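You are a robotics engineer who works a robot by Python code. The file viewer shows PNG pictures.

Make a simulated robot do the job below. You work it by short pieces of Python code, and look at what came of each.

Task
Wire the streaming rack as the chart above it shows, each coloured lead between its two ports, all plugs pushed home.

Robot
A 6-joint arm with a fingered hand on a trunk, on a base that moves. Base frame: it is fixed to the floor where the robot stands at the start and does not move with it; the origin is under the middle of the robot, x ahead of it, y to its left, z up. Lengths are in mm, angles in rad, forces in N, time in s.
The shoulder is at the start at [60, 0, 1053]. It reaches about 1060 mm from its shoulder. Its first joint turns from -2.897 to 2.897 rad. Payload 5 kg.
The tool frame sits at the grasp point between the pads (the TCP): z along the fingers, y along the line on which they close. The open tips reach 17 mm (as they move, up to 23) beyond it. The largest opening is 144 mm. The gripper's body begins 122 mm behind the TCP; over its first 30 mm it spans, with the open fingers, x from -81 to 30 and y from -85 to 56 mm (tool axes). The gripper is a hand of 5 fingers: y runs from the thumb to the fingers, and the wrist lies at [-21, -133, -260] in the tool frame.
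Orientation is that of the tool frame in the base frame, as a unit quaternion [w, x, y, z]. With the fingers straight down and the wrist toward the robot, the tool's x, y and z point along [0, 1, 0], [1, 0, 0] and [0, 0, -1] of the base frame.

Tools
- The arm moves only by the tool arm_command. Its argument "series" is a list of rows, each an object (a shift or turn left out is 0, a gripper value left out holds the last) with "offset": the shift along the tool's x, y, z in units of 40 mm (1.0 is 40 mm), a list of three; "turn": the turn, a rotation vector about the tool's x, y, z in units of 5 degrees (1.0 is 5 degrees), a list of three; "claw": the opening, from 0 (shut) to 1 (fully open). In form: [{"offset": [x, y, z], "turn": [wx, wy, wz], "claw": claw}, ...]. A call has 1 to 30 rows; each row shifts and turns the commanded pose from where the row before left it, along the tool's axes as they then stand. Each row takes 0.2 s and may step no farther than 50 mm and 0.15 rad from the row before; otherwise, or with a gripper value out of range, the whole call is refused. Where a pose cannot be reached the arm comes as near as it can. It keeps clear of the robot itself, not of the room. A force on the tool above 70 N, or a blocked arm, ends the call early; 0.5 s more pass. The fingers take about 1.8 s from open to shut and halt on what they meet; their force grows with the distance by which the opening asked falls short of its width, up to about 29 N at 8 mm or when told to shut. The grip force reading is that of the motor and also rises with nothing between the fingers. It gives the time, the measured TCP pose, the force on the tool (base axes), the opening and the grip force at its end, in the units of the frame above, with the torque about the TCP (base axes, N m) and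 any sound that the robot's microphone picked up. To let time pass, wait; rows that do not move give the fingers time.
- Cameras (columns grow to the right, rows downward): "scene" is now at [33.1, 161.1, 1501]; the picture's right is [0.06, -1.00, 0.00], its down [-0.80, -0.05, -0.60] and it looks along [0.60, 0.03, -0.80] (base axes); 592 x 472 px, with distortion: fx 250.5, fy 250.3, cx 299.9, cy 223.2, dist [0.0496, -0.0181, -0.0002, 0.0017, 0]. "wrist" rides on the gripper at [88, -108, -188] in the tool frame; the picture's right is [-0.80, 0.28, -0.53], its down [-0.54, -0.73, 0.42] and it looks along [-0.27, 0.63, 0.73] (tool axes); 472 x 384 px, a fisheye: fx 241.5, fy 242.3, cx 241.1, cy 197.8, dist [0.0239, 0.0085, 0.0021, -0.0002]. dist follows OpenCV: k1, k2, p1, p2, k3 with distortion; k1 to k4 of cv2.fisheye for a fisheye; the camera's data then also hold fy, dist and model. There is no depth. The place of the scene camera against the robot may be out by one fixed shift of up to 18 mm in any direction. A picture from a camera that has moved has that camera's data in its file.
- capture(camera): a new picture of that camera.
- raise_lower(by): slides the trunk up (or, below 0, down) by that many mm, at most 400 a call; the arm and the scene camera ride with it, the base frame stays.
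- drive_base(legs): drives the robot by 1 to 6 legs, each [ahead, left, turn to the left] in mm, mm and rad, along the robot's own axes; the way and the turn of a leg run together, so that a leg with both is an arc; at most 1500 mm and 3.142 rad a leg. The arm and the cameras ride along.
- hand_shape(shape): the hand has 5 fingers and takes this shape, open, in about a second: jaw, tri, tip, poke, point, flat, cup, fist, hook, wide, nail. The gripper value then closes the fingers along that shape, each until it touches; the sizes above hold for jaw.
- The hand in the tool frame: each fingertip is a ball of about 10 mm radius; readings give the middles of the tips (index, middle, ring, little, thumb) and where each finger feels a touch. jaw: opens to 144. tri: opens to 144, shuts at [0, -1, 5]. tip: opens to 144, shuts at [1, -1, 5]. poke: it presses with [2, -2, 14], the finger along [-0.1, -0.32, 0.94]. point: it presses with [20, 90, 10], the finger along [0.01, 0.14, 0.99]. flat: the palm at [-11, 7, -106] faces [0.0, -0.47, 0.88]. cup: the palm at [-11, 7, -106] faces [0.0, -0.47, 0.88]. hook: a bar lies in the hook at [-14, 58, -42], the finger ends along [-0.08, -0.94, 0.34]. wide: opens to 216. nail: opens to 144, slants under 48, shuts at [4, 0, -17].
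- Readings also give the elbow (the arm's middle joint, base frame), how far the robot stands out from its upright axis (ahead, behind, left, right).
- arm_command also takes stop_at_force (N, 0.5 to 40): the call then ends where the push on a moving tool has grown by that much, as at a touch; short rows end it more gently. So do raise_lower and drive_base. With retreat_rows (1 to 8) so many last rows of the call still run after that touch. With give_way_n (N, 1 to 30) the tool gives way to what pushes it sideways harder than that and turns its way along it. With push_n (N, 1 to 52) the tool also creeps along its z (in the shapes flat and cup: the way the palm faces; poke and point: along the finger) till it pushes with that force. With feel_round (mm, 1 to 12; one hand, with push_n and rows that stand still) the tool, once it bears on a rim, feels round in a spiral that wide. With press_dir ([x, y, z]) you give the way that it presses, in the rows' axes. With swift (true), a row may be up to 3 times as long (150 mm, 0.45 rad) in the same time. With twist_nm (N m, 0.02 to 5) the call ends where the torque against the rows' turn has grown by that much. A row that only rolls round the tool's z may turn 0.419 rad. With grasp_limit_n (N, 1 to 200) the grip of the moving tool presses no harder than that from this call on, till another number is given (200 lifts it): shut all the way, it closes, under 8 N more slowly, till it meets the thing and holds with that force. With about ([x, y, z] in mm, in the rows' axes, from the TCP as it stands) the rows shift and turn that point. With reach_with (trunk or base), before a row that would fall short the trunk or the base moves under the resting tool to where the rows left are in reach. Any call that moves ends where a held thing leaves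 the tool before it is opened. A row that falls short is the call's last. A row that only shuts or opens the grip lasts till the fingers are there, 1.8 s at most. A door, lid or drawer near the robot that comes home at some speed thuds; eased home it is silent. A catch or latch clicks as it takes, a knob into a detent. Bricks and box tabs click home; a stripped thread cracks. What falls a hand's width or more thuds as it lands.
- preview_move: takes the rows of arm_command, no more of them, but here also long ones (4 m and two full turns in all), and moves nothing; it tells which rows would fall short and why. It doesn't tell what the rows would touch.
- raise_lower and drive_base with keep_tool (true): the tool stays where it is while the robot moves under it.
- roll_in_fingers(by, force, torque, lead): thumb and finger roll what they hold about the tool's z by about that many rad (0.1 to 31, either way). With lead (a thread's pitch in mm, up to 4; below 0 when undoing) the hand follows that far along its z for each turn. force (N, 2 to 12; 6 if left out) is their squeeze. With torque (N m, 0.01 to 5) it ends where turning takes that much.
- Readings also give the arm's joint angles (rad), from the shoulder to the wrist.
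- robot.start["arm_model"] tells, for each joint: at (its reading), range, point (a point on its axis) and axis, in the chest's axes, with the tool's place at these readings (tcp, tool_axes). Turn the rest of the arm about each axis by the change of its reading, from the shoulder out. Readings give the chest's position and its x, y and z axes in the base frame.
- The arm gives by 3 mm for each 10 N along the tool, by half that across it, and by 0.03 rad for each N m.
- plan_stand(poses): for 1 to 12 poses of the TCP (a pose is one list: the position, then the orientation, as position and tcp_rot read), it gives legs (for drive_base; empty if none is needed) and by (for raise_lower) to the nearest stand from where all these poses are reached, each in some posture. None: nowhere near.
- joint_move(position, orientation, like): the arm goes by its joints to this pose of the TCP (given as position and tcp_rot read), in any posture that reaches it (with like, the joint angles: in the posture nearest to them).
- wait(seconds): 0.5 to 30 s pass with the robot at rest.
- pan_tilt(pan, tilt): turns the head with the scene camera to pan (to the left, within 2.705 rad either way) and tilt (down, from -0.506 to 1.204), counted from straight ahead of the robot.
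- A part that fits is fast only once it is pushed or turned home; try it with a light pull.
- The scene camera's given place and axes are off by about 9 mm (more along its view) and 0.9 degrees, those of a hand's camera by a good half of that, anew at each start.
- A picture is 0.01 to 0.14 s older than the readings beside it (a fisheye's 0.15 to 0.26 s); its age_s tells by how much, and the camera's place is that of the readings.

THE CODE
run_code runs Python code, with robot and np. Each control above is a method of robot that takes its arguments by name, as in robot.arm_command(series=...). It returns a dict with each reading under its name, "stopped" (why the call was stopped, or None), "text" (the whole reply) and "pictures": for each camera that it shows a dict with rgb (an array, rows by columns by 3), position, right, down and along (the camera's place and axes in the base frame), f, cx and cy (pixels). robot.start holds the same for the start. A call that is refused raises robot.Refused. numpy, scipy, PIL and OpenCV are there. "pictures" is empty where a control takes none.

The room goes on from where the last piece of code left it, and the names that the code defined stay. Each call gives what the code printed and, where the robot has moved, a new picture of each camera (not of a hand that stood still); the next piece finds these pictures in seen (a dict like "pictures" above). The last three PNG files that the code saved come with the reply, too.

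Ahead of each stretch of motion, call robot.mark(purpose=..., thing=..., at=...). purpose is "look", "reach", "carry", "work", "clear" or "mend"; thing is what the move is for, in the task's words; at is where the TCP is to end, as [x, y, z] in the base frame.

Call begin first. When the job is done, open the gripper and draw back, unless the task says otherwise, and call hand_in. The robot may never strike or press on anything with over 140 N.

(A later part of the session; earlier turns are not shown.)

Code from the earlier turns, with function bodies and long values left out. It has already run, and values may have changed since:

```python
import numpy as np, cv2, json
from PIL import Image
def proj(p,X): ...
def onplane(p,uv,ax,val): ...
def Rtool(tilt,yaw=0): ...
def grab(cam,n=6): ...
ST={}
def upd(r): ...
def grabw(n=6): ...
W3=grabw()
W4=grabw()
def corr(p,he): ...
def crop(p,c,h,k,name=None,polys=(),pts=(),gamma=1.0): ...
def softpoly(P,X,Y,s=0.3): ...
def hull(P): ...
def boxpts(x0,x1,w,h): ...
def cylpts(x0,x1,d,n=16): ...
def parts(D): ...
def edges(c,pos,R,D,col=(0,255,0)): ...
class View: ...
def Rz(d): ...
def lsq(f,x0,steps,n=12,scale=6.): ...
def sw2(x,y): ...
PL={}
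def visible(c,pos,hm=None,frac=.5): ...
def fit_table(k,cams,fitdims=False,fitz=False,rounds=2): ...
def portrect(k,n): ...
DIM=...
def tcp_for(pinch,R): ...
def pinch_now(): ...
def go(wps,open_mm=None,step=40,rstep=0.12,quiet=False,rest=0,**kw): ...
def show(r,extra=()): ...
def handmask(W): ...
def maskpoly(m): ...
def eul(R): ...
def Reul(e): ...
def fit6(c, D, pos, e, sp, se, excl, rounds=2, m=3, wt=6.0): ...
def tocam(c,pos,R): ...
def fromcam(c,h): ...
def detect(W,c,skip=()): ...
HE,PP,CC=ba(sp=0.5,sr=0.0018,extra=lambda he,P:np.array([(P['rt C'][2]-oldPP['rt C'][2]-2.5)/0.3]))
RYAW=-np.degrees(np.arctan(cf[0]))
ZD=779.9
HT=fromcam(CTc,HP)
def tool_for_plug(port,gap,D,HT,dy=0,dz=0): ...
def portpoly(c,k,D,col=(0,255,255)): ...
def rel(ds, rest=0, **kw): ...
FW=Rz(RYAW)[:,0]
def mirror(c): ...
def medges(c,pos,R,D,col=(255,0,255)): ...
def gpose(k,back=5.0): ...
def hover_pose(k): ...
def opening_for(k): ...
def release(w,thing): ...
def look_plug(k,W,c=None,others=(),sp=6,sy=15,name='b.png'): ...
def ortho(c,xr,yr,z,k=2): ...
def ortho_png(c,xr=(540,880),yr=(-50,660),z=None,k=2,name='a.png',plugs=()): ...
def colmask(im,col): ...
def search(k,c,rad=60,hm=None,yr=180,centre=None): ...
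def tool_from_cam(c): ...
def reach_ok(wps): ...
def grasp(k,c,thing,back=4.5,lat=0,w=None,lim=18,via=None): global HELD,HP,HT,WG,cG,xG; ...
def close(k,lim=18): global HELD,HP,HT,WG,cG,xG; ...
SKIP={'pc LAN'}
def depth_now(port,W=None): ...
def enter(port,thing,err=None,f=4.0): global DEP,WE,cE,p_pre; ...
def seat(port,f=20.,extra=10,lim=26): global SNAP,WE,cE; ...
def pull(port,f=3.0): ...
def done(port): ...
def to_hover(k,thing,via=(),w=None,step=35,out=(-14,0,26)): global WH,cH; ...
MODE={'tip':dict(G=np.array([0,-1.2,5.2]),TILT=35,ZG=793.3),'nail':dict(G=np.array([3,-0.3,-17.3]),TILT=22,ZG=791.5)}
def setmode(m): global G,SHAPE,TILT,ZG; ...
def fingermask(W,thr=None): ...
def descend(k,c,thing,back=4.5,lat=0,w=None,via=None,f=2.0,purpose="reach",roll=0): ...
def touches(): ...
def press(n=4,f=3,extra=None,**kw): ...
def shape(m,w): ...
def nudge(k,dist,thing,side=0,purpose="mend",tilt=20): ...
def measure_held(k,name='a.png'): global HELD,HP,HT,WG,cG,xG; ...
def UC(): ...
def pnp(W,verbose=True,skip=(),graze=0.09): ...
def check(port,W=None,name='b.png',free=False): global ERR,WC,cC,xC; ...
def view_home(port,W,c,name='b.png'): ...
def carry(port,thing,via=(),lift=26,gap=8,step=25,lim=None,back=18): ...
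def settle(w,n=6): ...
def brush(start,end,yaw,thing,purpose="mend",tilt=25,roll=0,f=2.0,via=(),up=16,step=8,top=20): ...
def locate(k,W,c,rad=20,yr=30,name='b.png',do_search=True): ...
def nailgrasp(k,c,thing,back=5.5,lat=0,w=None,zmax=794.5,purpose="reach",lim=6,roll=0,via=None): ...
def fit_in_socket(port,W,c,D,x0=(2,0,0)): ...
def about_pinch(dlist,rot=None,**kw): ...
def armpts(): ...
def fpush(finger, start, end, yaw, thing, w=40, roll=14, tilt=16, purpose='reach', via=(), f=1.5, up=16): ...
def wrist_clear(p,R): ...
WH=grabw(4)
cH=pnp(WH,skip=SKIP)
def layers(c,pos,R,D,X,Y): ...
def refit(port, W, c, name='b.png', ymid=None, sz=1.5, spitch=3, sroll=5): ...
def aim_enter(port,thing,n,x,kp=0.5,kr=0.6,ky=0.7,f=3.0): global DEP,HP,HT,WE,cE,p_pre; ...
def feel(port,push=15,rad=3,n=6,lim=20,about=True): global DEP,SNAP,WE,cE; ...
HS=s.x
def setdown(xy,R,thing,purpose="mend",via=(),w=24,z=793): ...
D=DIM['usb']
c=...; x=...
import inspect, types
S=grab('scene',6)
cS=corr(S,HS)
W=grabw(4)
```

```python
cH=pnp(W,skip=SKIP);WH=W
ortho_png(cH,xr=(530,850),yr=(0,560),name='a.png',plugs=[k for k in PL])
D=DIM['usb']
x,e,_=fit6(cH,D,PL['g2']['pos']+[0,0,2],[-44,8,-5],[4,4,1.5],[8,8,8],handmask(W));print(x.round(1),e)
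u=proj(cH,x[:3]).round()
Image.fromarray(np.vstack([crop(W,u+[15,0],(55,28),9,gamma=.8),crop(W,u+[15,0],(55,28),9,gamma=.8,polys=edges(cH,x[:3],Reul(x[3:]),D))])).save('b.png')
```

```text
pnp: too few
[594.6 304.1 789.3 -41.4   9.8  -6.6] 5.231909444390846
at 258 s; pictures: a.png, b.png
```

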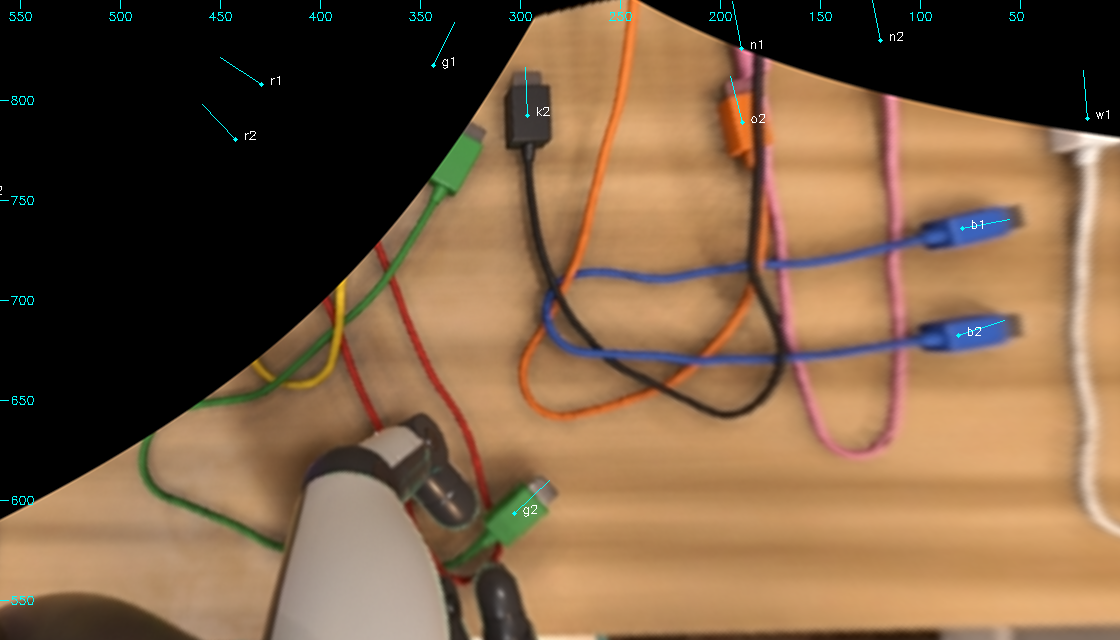

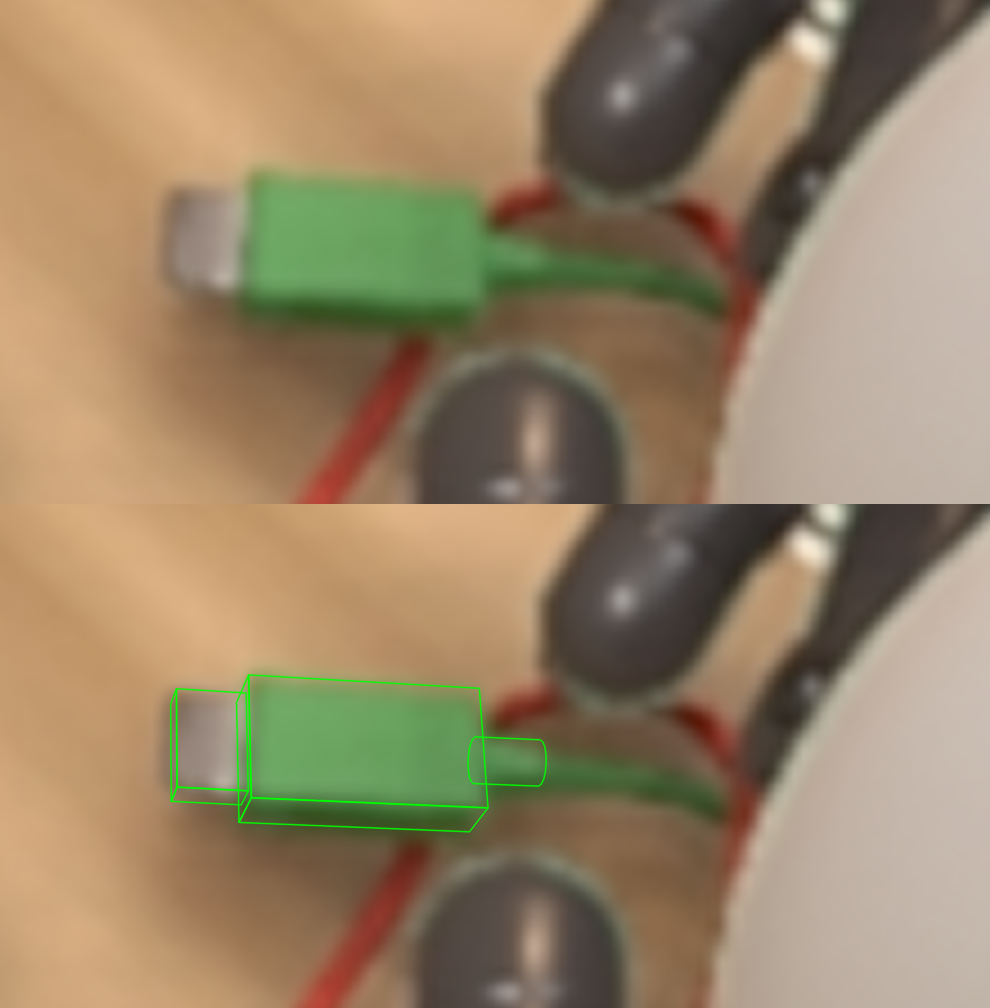

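```python
W=grabw(10);WH=W
crop(W,(105,245),(80,62),8,'a.png',gamma=.85)
crop(W,(210,345),(150,40),4.5,'b.png',gamma=.85)
PL['g2']['pos']=np.array([594.6,304.1,ZD+4]);PL['g2']['yaw']=-41.4
PL['g1']['pos']=np.array([767,330,ZD+4]);PL['g1']['yaw']=-33
look_plug('g1',W,cH,others=('k2',),name='c.png');
```

```text
g1 [768.5 332.5 783.9 -28.8] moved [ 1.5  2.5 -0.   4.2] rms 4.8
k2 [791.3 296.6 785.    1.8] moved [-1.   0.2 -0.   0.1] rms 5.8
at 258 s; pictures: a.png, b.png, c.png
```

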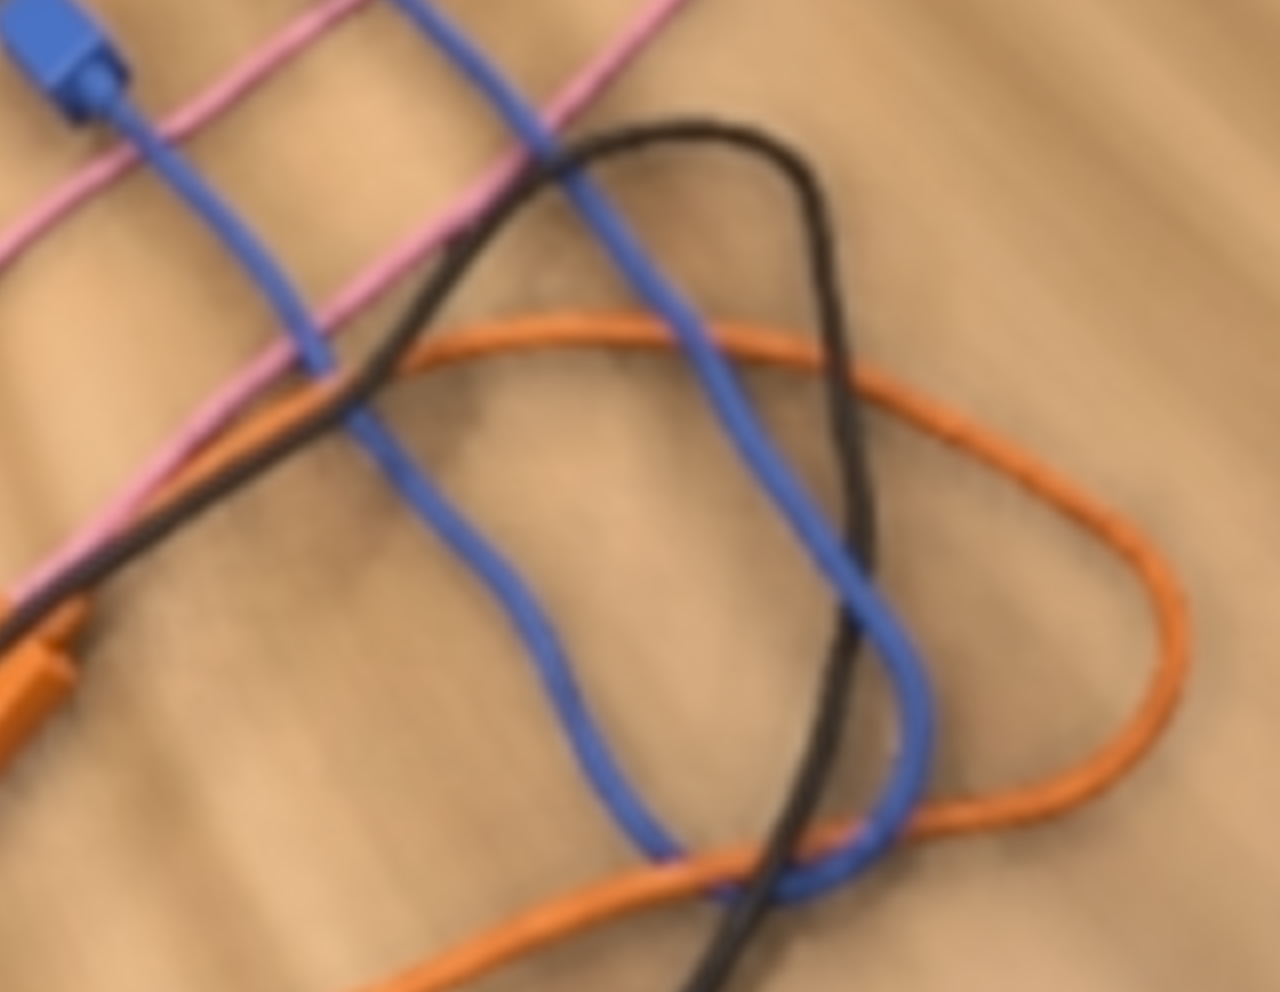

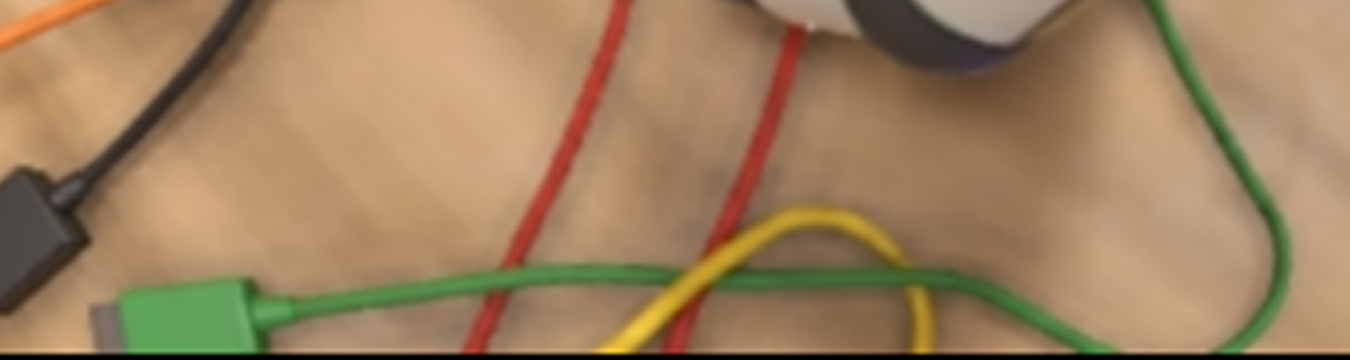

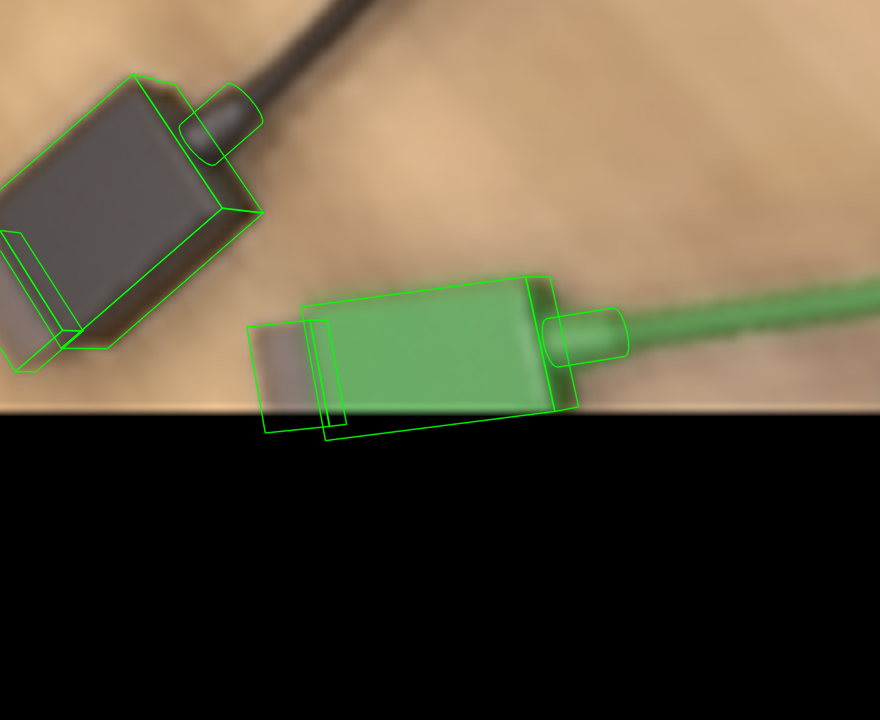

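```python
pics={k:v for k,v in globals().items() if isinstance(v,dict) and 'rgb' in v and 'position' in v}
for k,v in pics.items(): print(k,v['rgb'].shape,np.round(v['position']))
```

```text
c (384, 472, 3) [ 688.  382. 1012.]
pic (472, 592, 3) [  58.  163. 1546.]
S0 (472, 592, 3) [  33.  161. 1501.]
W0 (384, 472, 3) [ 379. -100. 1338.]
S1 (472, 592, 3) [  58.  163. 1546.]
S2 (472, 592, 3) [ 190.  413. 1414.]
W2 (384, 472, 3) [ 529.  178. 1238.]
W3 (384, 472, 3) [ 640.  225. 1134.]
S3 (472, 592, 3) [ 190.  414. 1414.]
W4 (384, 472, 3) [ 669.  382. 1108.]
W5 (384, 472, 3) [ 688.  562. 1088.]
W (384, 472, 3) [ 690.  375. 1008.]
W6 (384, 472, 3) [ 692.  553. 1042.]
W7 (384, 472, 3) [ 688.  552. 1010.]
W8 (384, 472, 3) [ 686.  548. 1002.]
W9 (384, 472, 3) [ 686.  548. 1002.]
W10 (384, 472, 3) [ 687.  549. 1027.]
c9 (384, 472, 3) [ 678.  546. 1005.]
c10 (384, 472, 3) [ 680.  545. 1027.]
W11 (384, 472, 3) [ 800.  476. 1048.]
W12 (384, 472, 3) [ 809.  478. 1050.]
c11 (384, 472, 3) [ 793.  478. 1052.]
W13 (384, 472, 3) [ 819.  478. 1051.]
W14 (384, 472, 3) [ 821.  478. 1050.]
W15 (384, 472, 3) [ 817.  478. 1050.]
WG (384, 472, 3) [761. 335. 992.]
cG (384, 472, 3) [761. 341. 997.]
WC (384, 472, 3) [ 849.  411. 1041.]
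cC (384, 472, 3) [ 842.  412. 1046.]
WE (384, 472, 3) [ 889.  410. 1044.]
cE (384, 472, 3) [ 883.  411. 1049.]
WH (384, 472, 3) [ 690.  375. 1008.]
cH (384, 472, 3) [ 688.  382. 1012.]
S (472, 592, 3) [ 190.  415. 1413.]
W_a (384, 472, 3) [ 844.  331. 1031.]
cS (472, 592, 3) [ 185.  412. 1399.]
at 258 s; pictures: none, as the robot has not moved
```

```python
ortho_png(corr(W3,HE),xr=(530,880),yr=(-60,660),name='a.png')
c3=corr(W3,HE);ortho_png(c3,xr=(560,760),yr=(60,420),k=4,name='b.png')
c4=corr(W4,HE);ortho_png(c4,xr=(560,760),yr=(60,420),k=4,name='c.png');
```

```text
at 258 s; pictures: a.png, b.png, c.png
```

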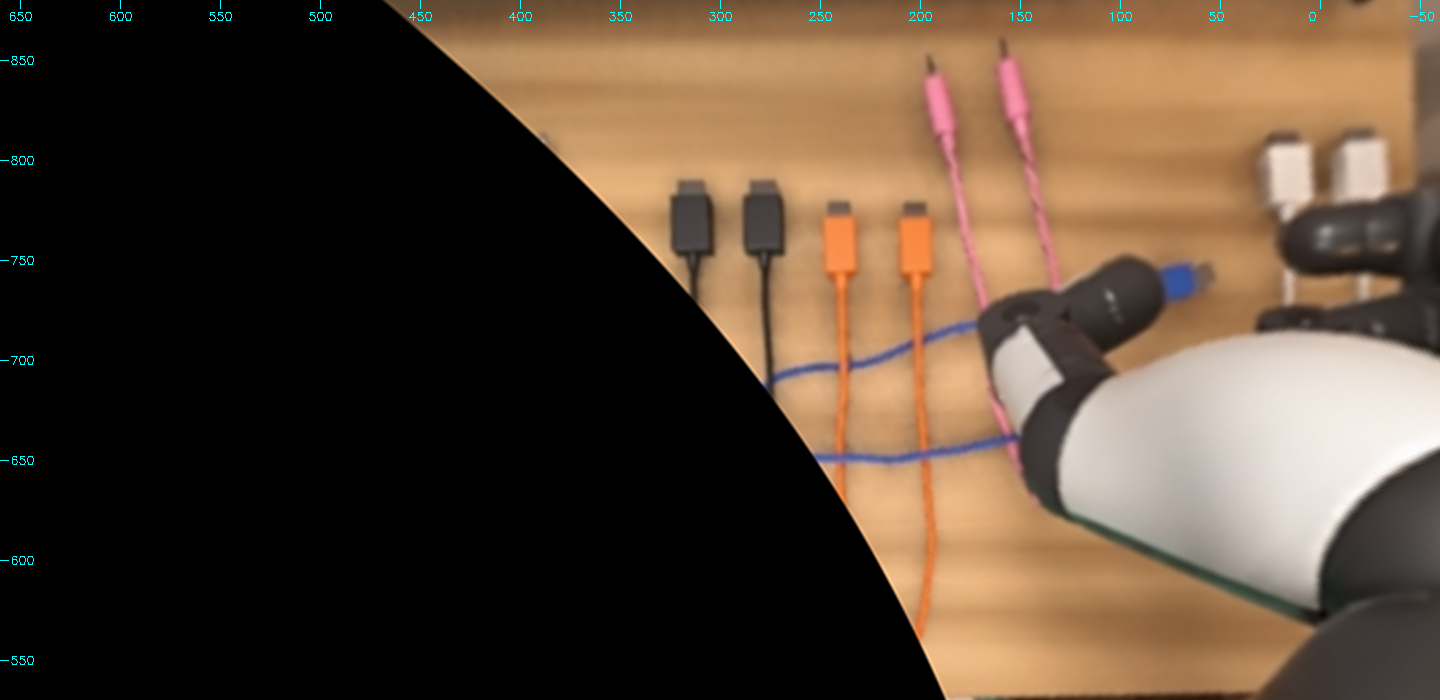

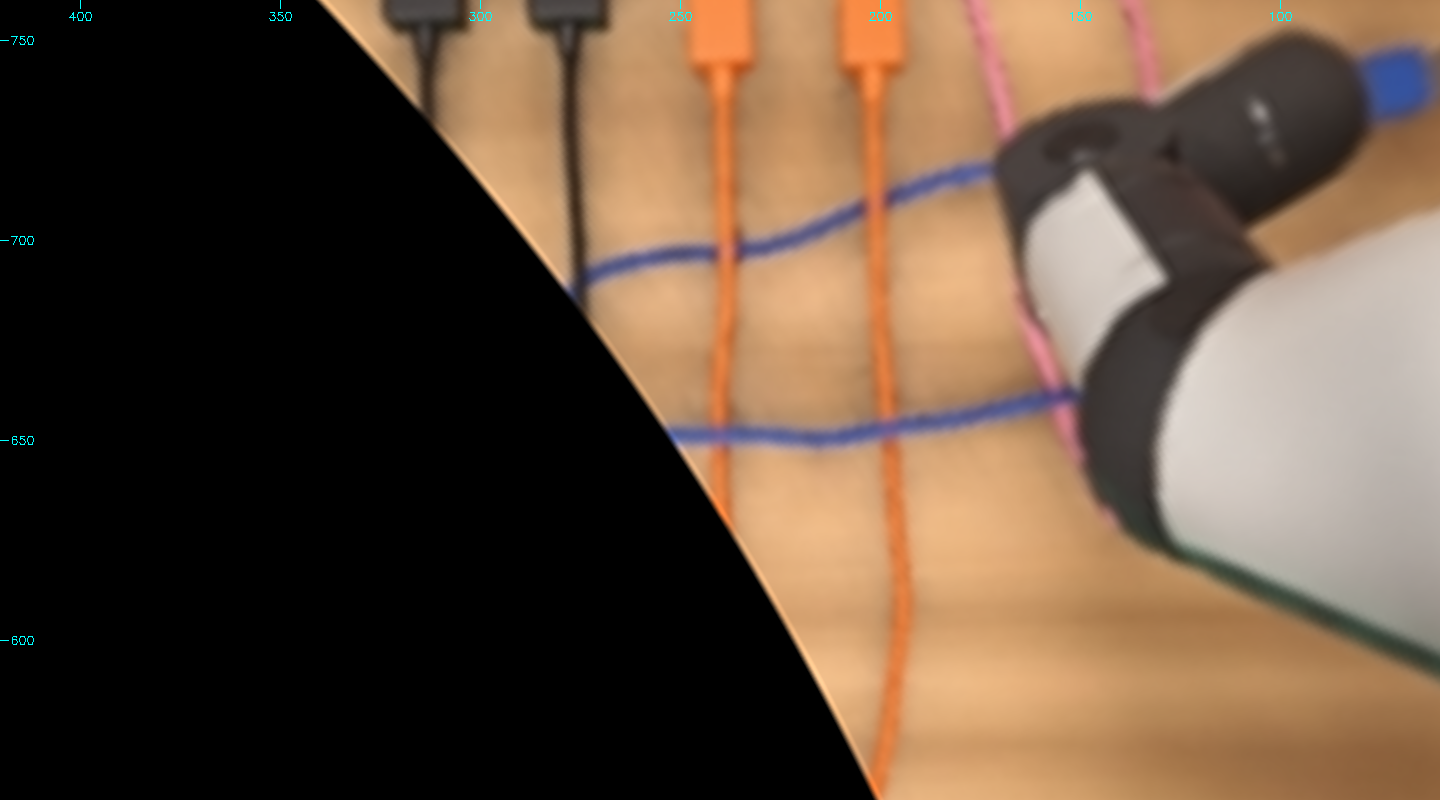

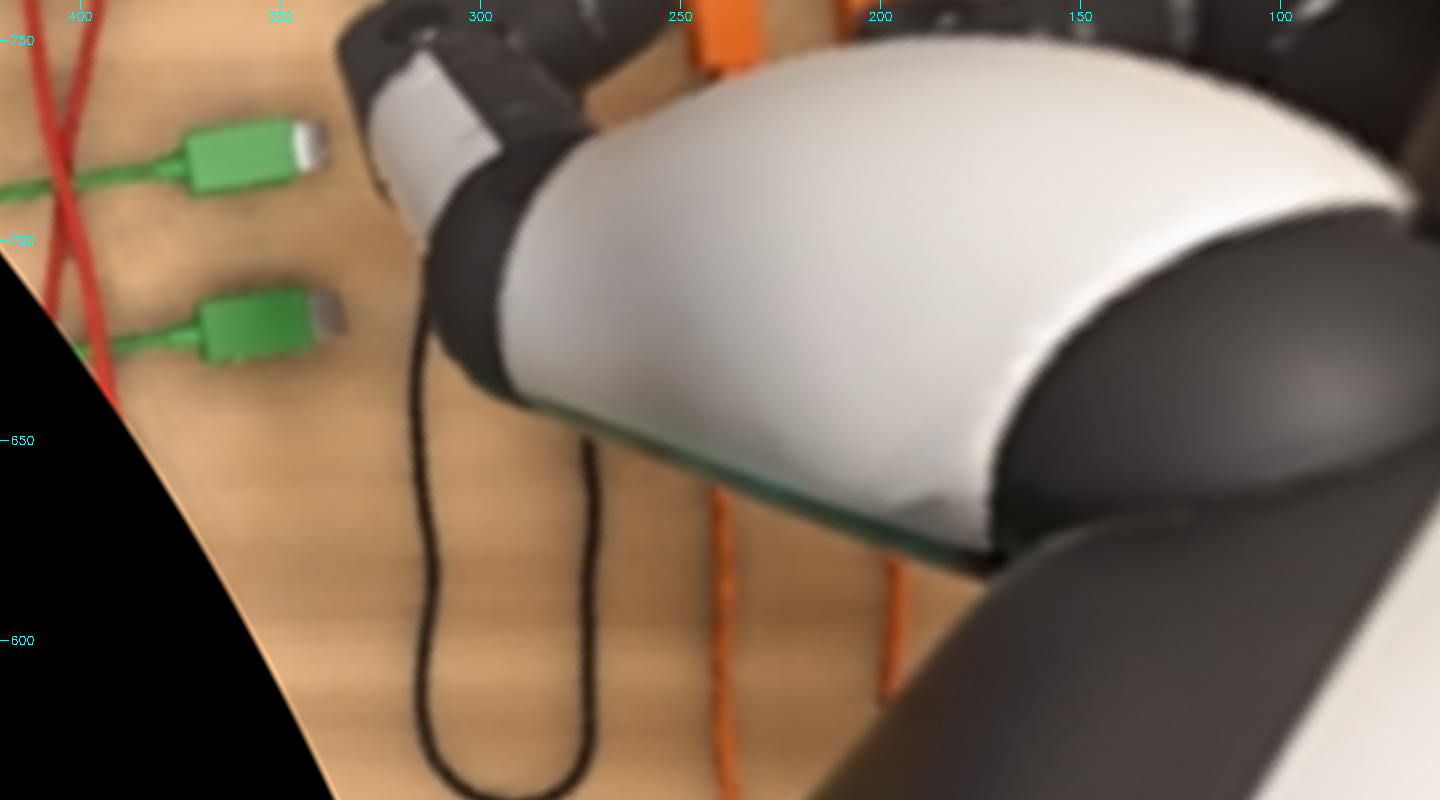

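```python
p,R=hover_pose('g1');print(wrist_clear(p,R))
to_hover('g1','green lead plug for MINI PC USB A',via=[(tcp_for([680,340,835],Rtool(26,-45)),Rtool(26,-45))],w=24,out=None)
locate('g1',WH,cH,rad=12,yr=16)
Image.fromarray(cv2.resize(WH['rgb'],None,fx=2.2,fy=2.2,interpolation=cv2.INTER_CUBIC)).save('a.png')
```

```text
175
ik err 0.0 margins [2.38 1.57 0.68 1.68 0.98 0.2 ] end [-0.46  0.49  0.    1.75 -1.18  1.62  2.53]
t 259.6 pinch [747.9 344.  812.9] tilt 25.8 yaw -29.0 roll 0.1 F [0.3, 0.3, -0.1] open 23.5 gf 0.0 tips [2.8, 22.9, -15.3] [1.9, -22.9, -18.0] stop None
    mean force: [0.32, -0.05, -0.25]
pnp n 11 shift px [1.93 0.23] d [-0.6  0.3 -1.1] [ 1.6 -2.1 -1.5] rms 0.16
search g1 score 0.77 [769.5 331.5 -28.8]
g1 [769.  332.3 783.9 -27.4] moved [-0.5  0.8 -0.   1.3] rms 2.7
at 260 s; pictures: scene, wrist, b.png, a.png
```

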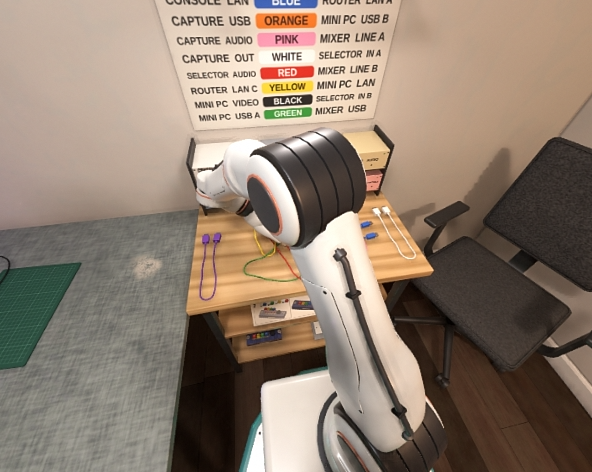

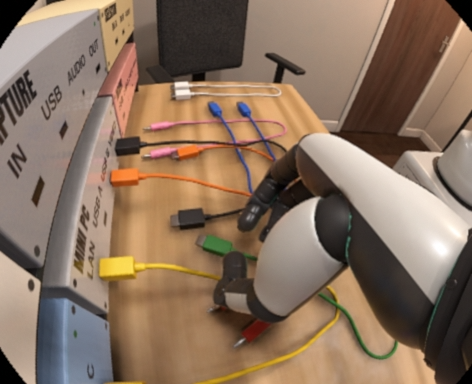

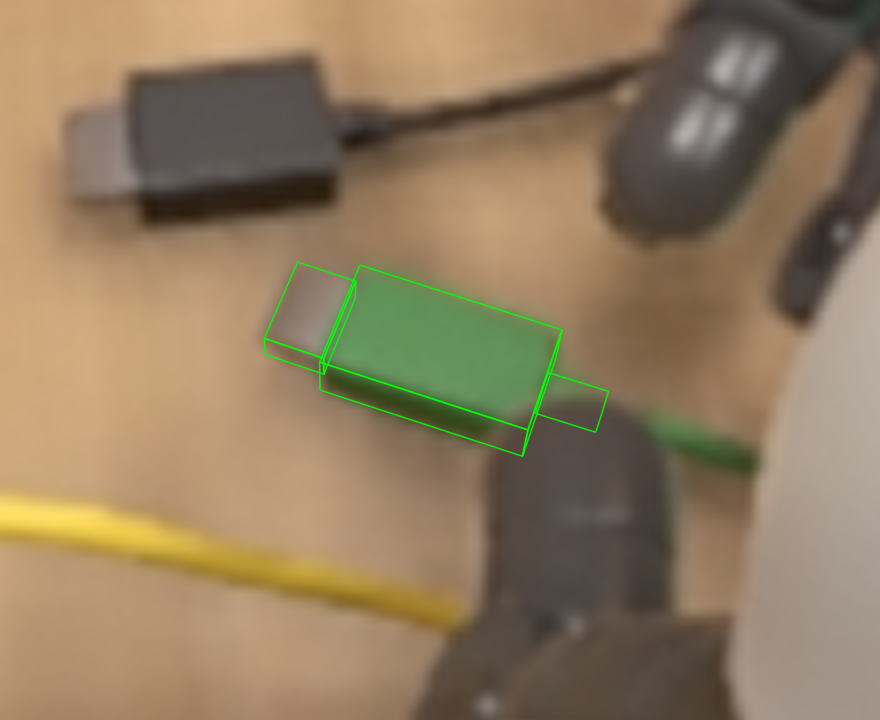

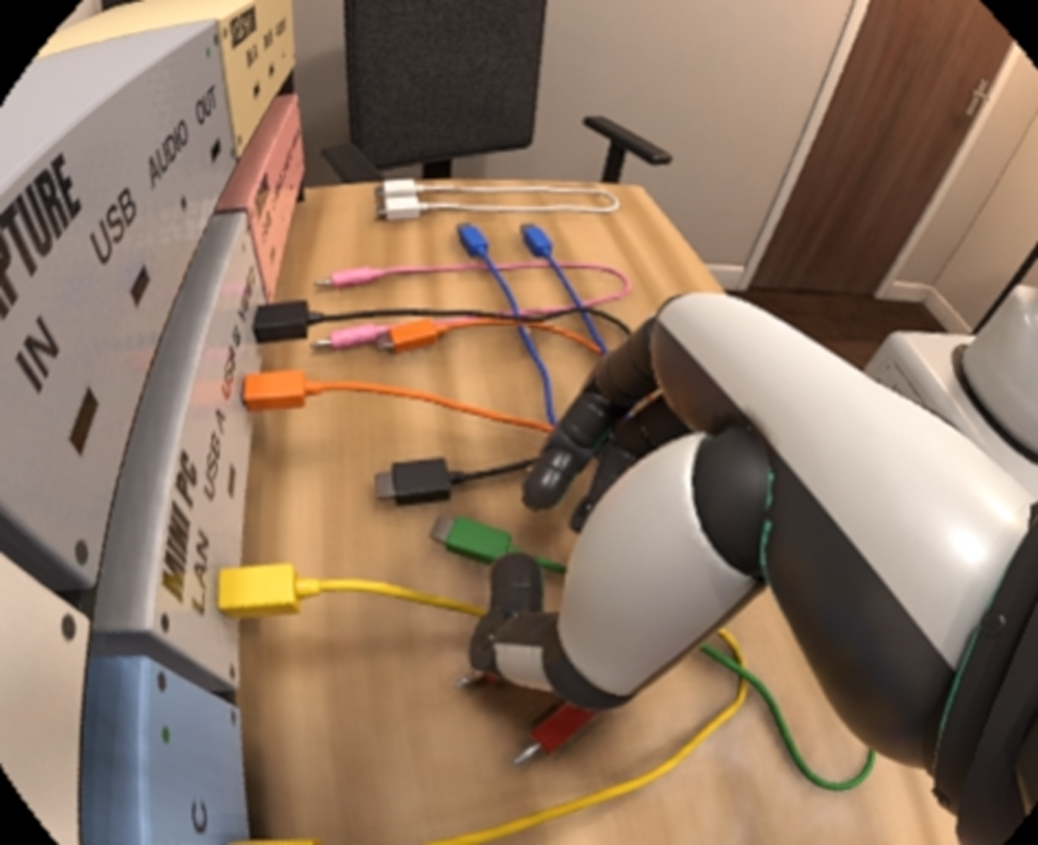

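```python
ortho_png(cH,xr=(600,880),yr=(60,520),k=2.5,name='c.png',plugs=[k for k in PL])
ok=nailgrasp('g1',cH,'green lead plug for MINI PC USB A',back=4.5,w=24,roll=6)
```

```text
ik err 0.0 margins [2.45 1.57 0.77 1.76 1.44 0.39] end [-0.41  0.49  0.    1.79 -1.11  1.42  2.61]
t 262.0 pinch [763.7 334.2 794.9] tilt 26.0 yaw -27.6 roll -6.0 F [1.3, -0.7, 1.8] open 23.6 gf 0.1 tips [4.7, 23.6, -15.9] [3.0, -24.0, -18.5] stop stopped in row 9: the force on the tool changed by as much as was asked; the commanded pose now lies on the row's line, as far along as the tool got
    stopped in row 9: the force on the tool changed by as much as was asked; the commanded pose now lies on the row's line, as far along as the tool got
aim [765.  334.4 791.5]
t 263.7 pinch [763.7 334.5 793.9] tilt 26.0 yaw -27.6 roll -6.0 F [0.7, -0.3, 3.3] open 24.0 gf 0.1 tips [2.8, 22.0, -16.3] [3.4, -23.5, -18.2] stop None
    mean force: [0.41, -0.47, 1.97]
    torque: [-0.05, 0.03, 0.0]
    touch: [[-4.0, 26.6, -7.8], -, -, -, -]
   index [750.  312.8 779.6]
t 265.6 pinch [762.4 334.3 794.1] tilt 26.0 yaw -27.7 roll -6.0 F [-0.3, 0.1, 3.4] open 10.2 gf 5.9 tips [4.7, 14.1, -16.2] [4.0, -18.6, -17.4] stop None
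    mean force: [-0.24, -0.26, 2.91]
    torque: [-0.04, 0.02, -0.01]
    touch: [[0.8, 8.2, -10.8], -, -, -, [1.8, -9.6, -14.1]]
   index [759.6 327.  786.5]
   thumb [767.2 342.6 791.7]
pnp n 4 shift px [2.37 1.31] d [-1.8 -0.7 -0.7] [ 1.8 -3.2  0.2] rms 0.05
held [771.4 332.1 783.9 -25.1  -0.    0. ] rms 4.5 in tool [ 5.2 -0.8 -5.1] yaw vs hand 2.4
at 266 s; pictures: scene, wrist, c.png, a.png
```

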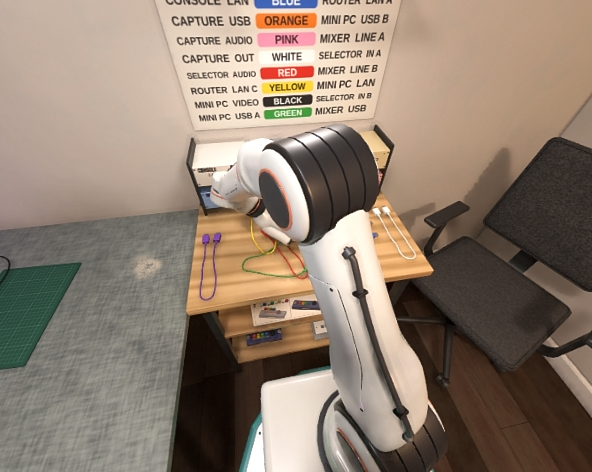

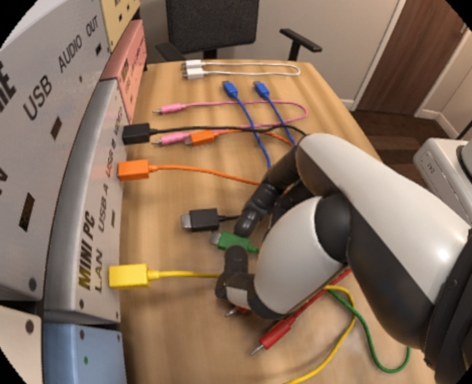

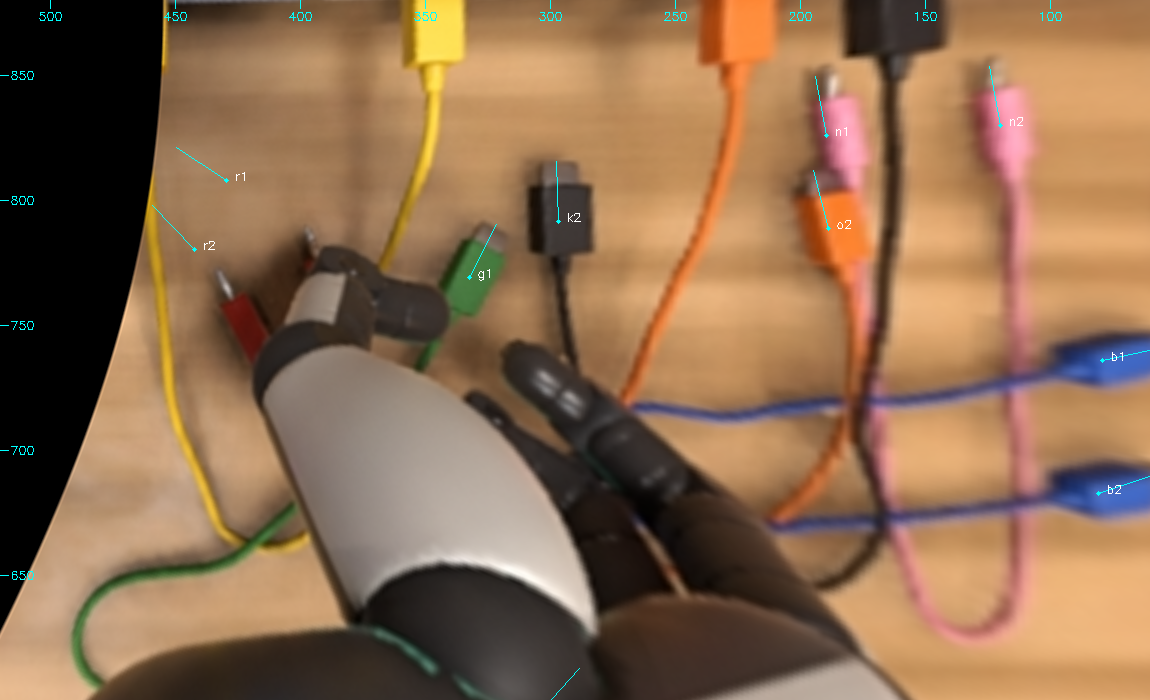

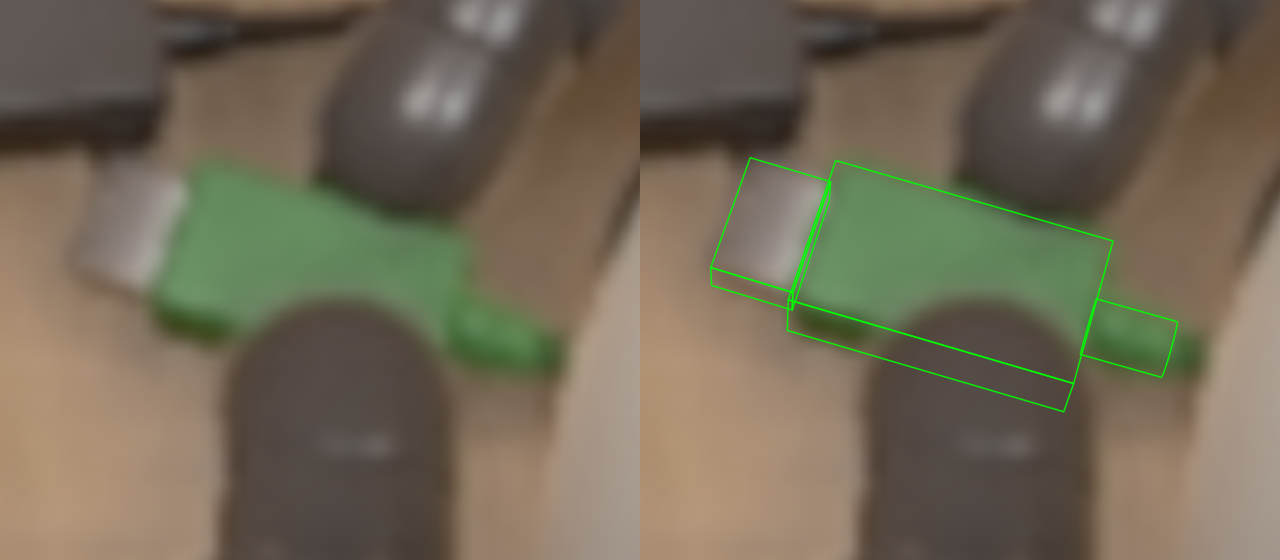

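```python
x,e,_=fit6(cG,DIM['usb'],xG[:3],xG[3:],[2,2,1.5],[5,5,12],handmask(WG));print(x.round(1),e)
p,R=tool_for_plug('pc UA',14,DIM['usb'],HT);print(wrist_clear(p,R))
carry('pc UA','green lead plug for MINI PC USB A',lift=24,gap=14,lim=10,back=14)
n,x=refit('pc UA',WC,cC,name='a.png',sroll=8);touches()
```

```text
[771.1 331.3 782.8 -25.9  -8.4  -0.5] 4.149874508474844
188
ik err 0.0 margins [2.45 1.61 0.69 1.71 1.4  0.44] end [-0.3   0.36  0.    1.84 -1.15  1.11  2.3 ]
t 268.5 pinch [828.5 319.3 841.6] tilt 26.1 yaw -1.2 roll -5.8 F [0.5, 0.9, -0.2] open 10.1 gf 10.3 tips [4.1, 13.8, -15.2] [2.7, -17.9, -18.0] stop None
    mean force: [0.29, 0.1, 0.08]
    touch: [[1.2, 7.2, -10.0], -, -, -, [1.7, -9.3, -12.3]]
pnp n 9 shift px [1.52 1.11] d [-0.8 -1.  -0.5] [-0.3 -1.6 -0.4] rms 0.28
nose rigid [-11.8   0.5  -1.4] [0.1 0.1 0. ]  refit [-12.   -0.1  -1.3] [-1.4  0.1  0.1] rms 4.5
refit nose [-12.1   0.2  -0.8] ypr [-1.5 -0.5  1.8] centre shift [-0.3  0.4  0.7] rms 4.2 lat 0.3
   index [829.9 312.5 833.5]
   thumb [829.7 328.7 837.5]
at 269 s; pictures: scene, wrist, b.png, a.png
```

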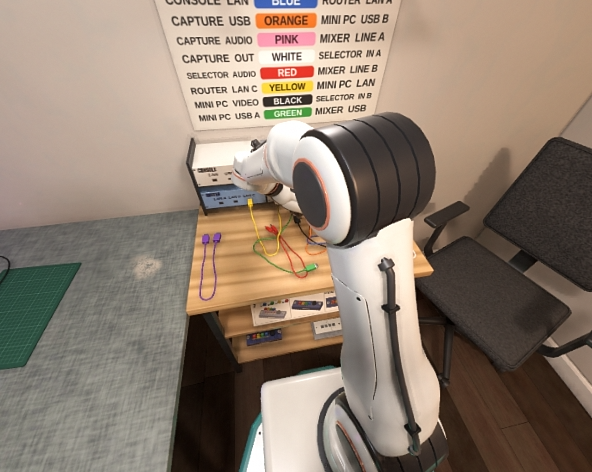

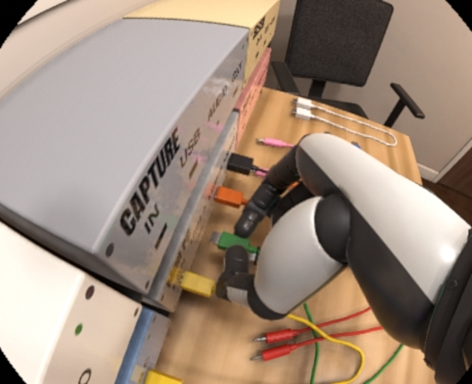

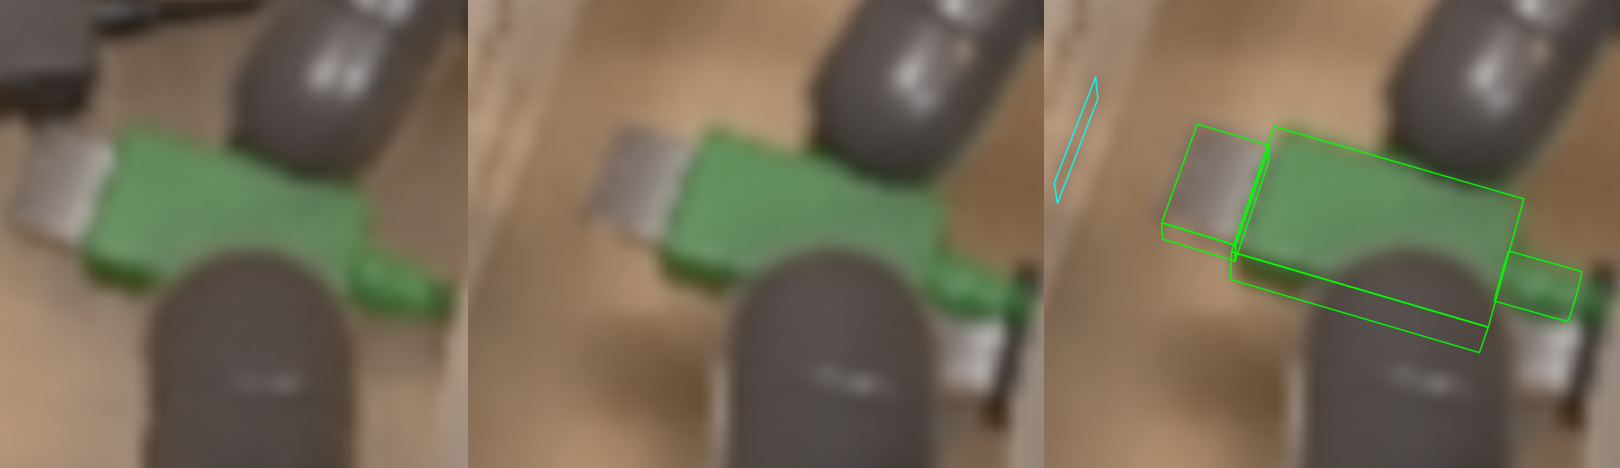

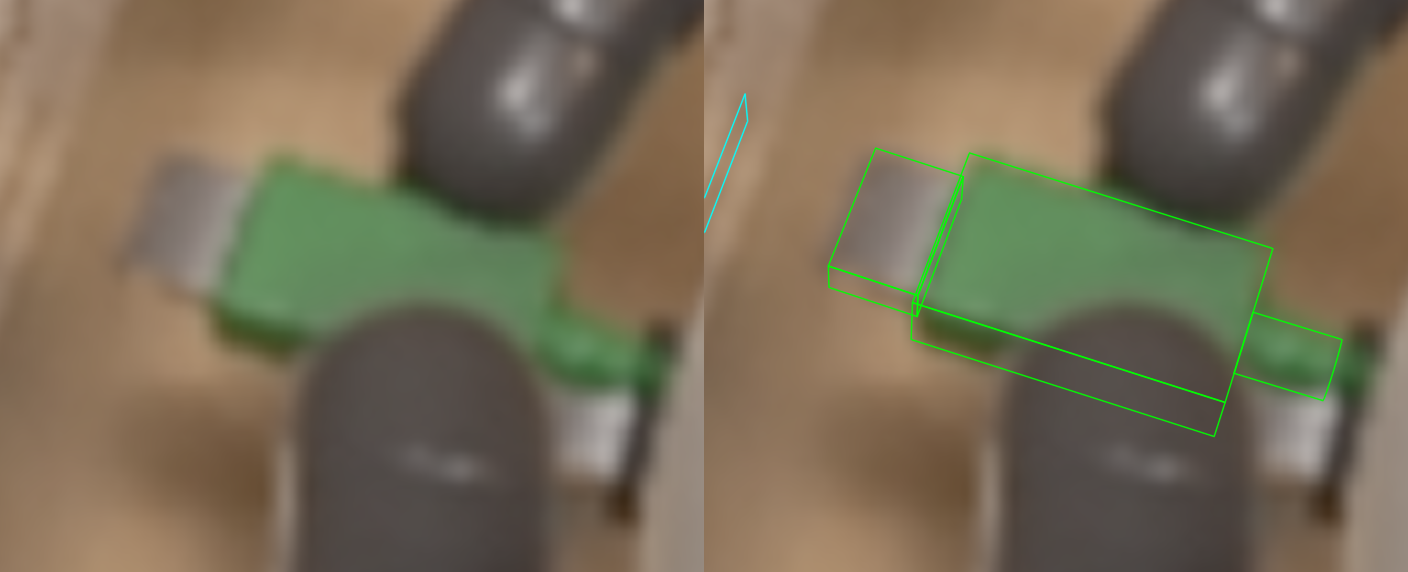

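```python
d=aim_enter('pc UA','green lead plug into MINI PC USB A',n,x,f=3.0);touches()
```

```text
t 270.6 pinch [836.5 317.3 844.1] tilt 26.5 yaw -0.2 roll -5.2 F [-0.8, 0.8, 0.1] open 10.1 gf 9.9 tips [4.1, 13.8, -15.2] [2.7, -17.9, -18.0] stop stopped in row 7: the force on the tool changed by as much as was asked; the commanded pose now lies on the row's line, as far along as the tool got
    touch: [[-0.3, 7.2, -9.8], -, -, -, [0.9, -9.9, -12.1]]
    stopped in row 7: the force on the tool changed by as much as was asked; the commanded pose now lies on the row's line, as far along as the tool got
nose [-4.1 -1.   1.1] by readings -4.1
   index [836.9 310.6 835.3]
   thumb [837.  327.4 839.4]
at 271 s; pictures: scene, wrist, a.png
```

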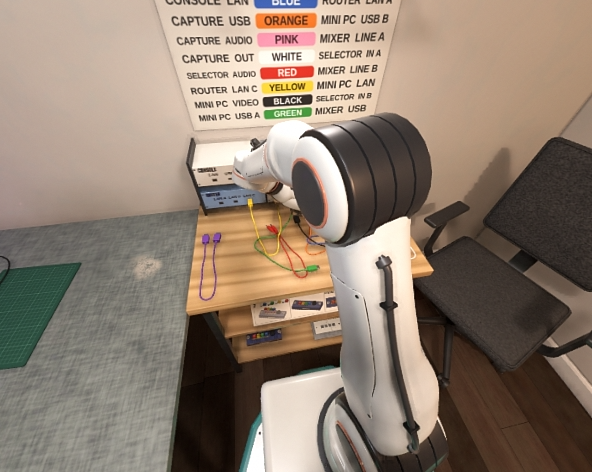

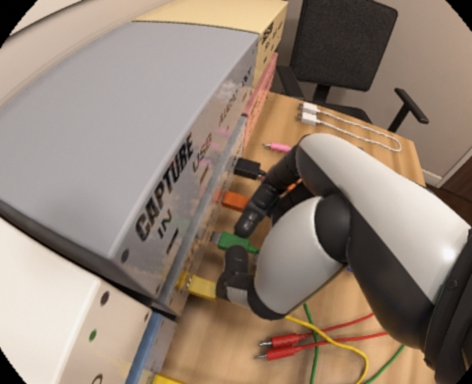

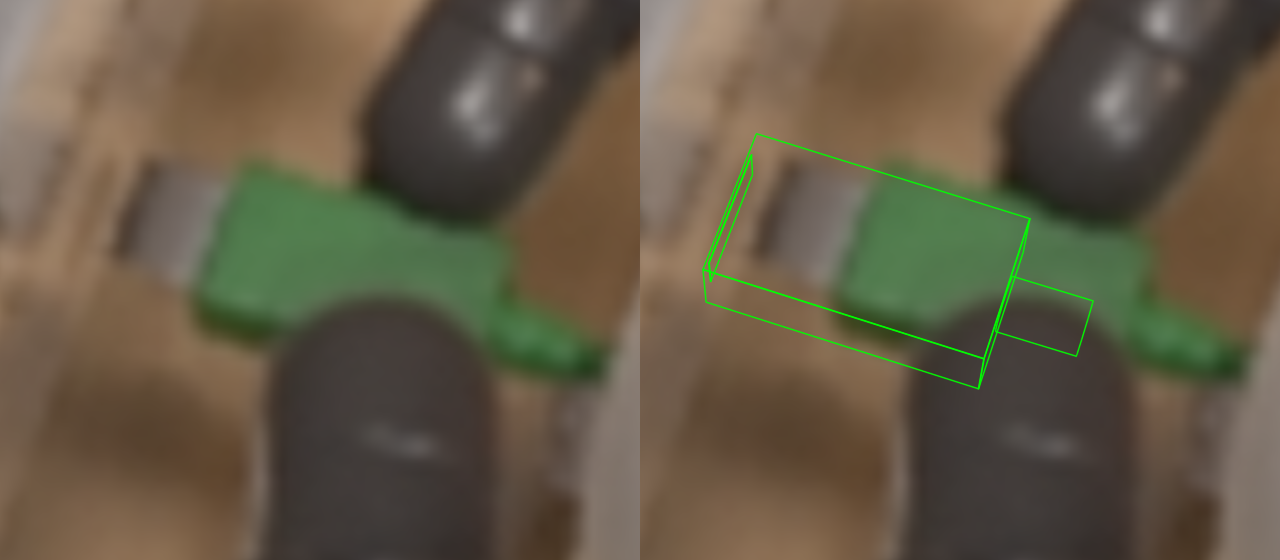

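```python
print(ST['r']['text'])
r=upd(robot.wait(seconds=0.5));print(r['text'])
W=grabw(8);c=pnp(W,skip=SKIP|{'pc UA'})
pl=[]
for port,t in (('pc LAN','lan'),('pc UB','usb'),('pc VID','hdmi')):
    D=DIM[t];pl+=edges(c,PP[port]-FW*D['L']/2,Rz(RYAW),{**D,'l':.01})
crop(W,(245,240),(75,75),6.5,'a.png',gamma=.6,polys=pl)
crop(W,(320,330),(100,54),6,'b.png',gamma=.8)
S=grab('scene',8);crop(S,(280,235),(50,50),9,'c.png');
```

```text
time: 270.6
position: [841.5, 318.5, 827.3]
tcp_rot: [-0.044, 0.973, -0.012, 0.228]
contact_force: [-0.8, 0.8, 0.1]
torque: [-0.06, -0.02, -0.04]
opening: 10.1
grasp_force: 9.9
shape: nail
fingertips: [[4.1, 13.8, -15.2], [-11.6, -3.0, -82.4], [-36.2, -7.0, -92.7], [-53.4, -6.5, -100.0], [2.7, -17.9, -18.0]]
touch: [[-0.3, 7.2, -9.8], -, -, -, [0.9, -9.9, -12.1]]
joint angles: [-0.298, 0.368, 0.0, 1.822, -1.166, 1.1, 2.286]
elbow: [365.4, 325.1, 1268.3]
joints allow a turn about the tool's z of: [2.094, -1.222]
trunk travel left (down, up): [-362.0, 228.0]
robot x, y, heading: [150.0, 273.3, 0.008]
stands out: [705.0, 319.0, 319.0, 319.0]
chest position: [150.4, 275.3, 954.2]
chest axes: [[1.0, 0.0044, -0.001], [-0.0044, 1.0, -0.0007], [0.001, 0.0008, 1.0]]
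head pan, tilt: [-0.178, 0.798]
stopped in row 7: the force on the tool changed by as much as was asked; the commanded pose now lies on the row's line, as far along as the tool got
time: 271.1
position: [841.5, 318.4, 827.3]
tcp_rot: [-0.044, 0.973, -0.012, 0.228]
contact_force: [-1.4, 0.6, 0.1]
mean force: [-0.25, 0.14, 0.39]
torque: [-0.01, -0.04, -0.02]
opening: 10.1
grasp_force: 10.2
shape: nail
fingertips: [[4.1, 13.8, -15.2], [-11.6, -3.0, -82.4], [-36.2, -7.0, -92.7], [-53.4, -6.5, -100.0], [2.7, -17.9, -18.0]]
touch: [[-0.4, 6.8, -10.5], -, -, -, [1.0, -10.0, -13.5]]
joint angles: [-0.298, 0.368, 0.0, 1.822, -1.166, 1.1, 2.286]
elbow: [365.4, 325.1, 1268.3]
trunk travel left (down, up): [-362.0, 228.0]
robot x, y, heading: [150.1, 273.3, 0.008]
stands out: [705.0, 319.0, 319.0, 319.0]
chest position: [150.5, 275.3, 954.2]
chest axes: [[1.0, 0.0044, -0.001], [-0.0044, 1.0, -0.0007], [0.001, 0.0007, 1.0]]
head pan, tilt: [-0.178, 0.798]
pnp n 10 shift px [1.17 0.8 ] d [-0.8 -0.7  0.7] [-0.5 -0.6  0.2] rms 0.3
at 271 s; pictures: scene, wrist, a.png, b.png, c.png
```

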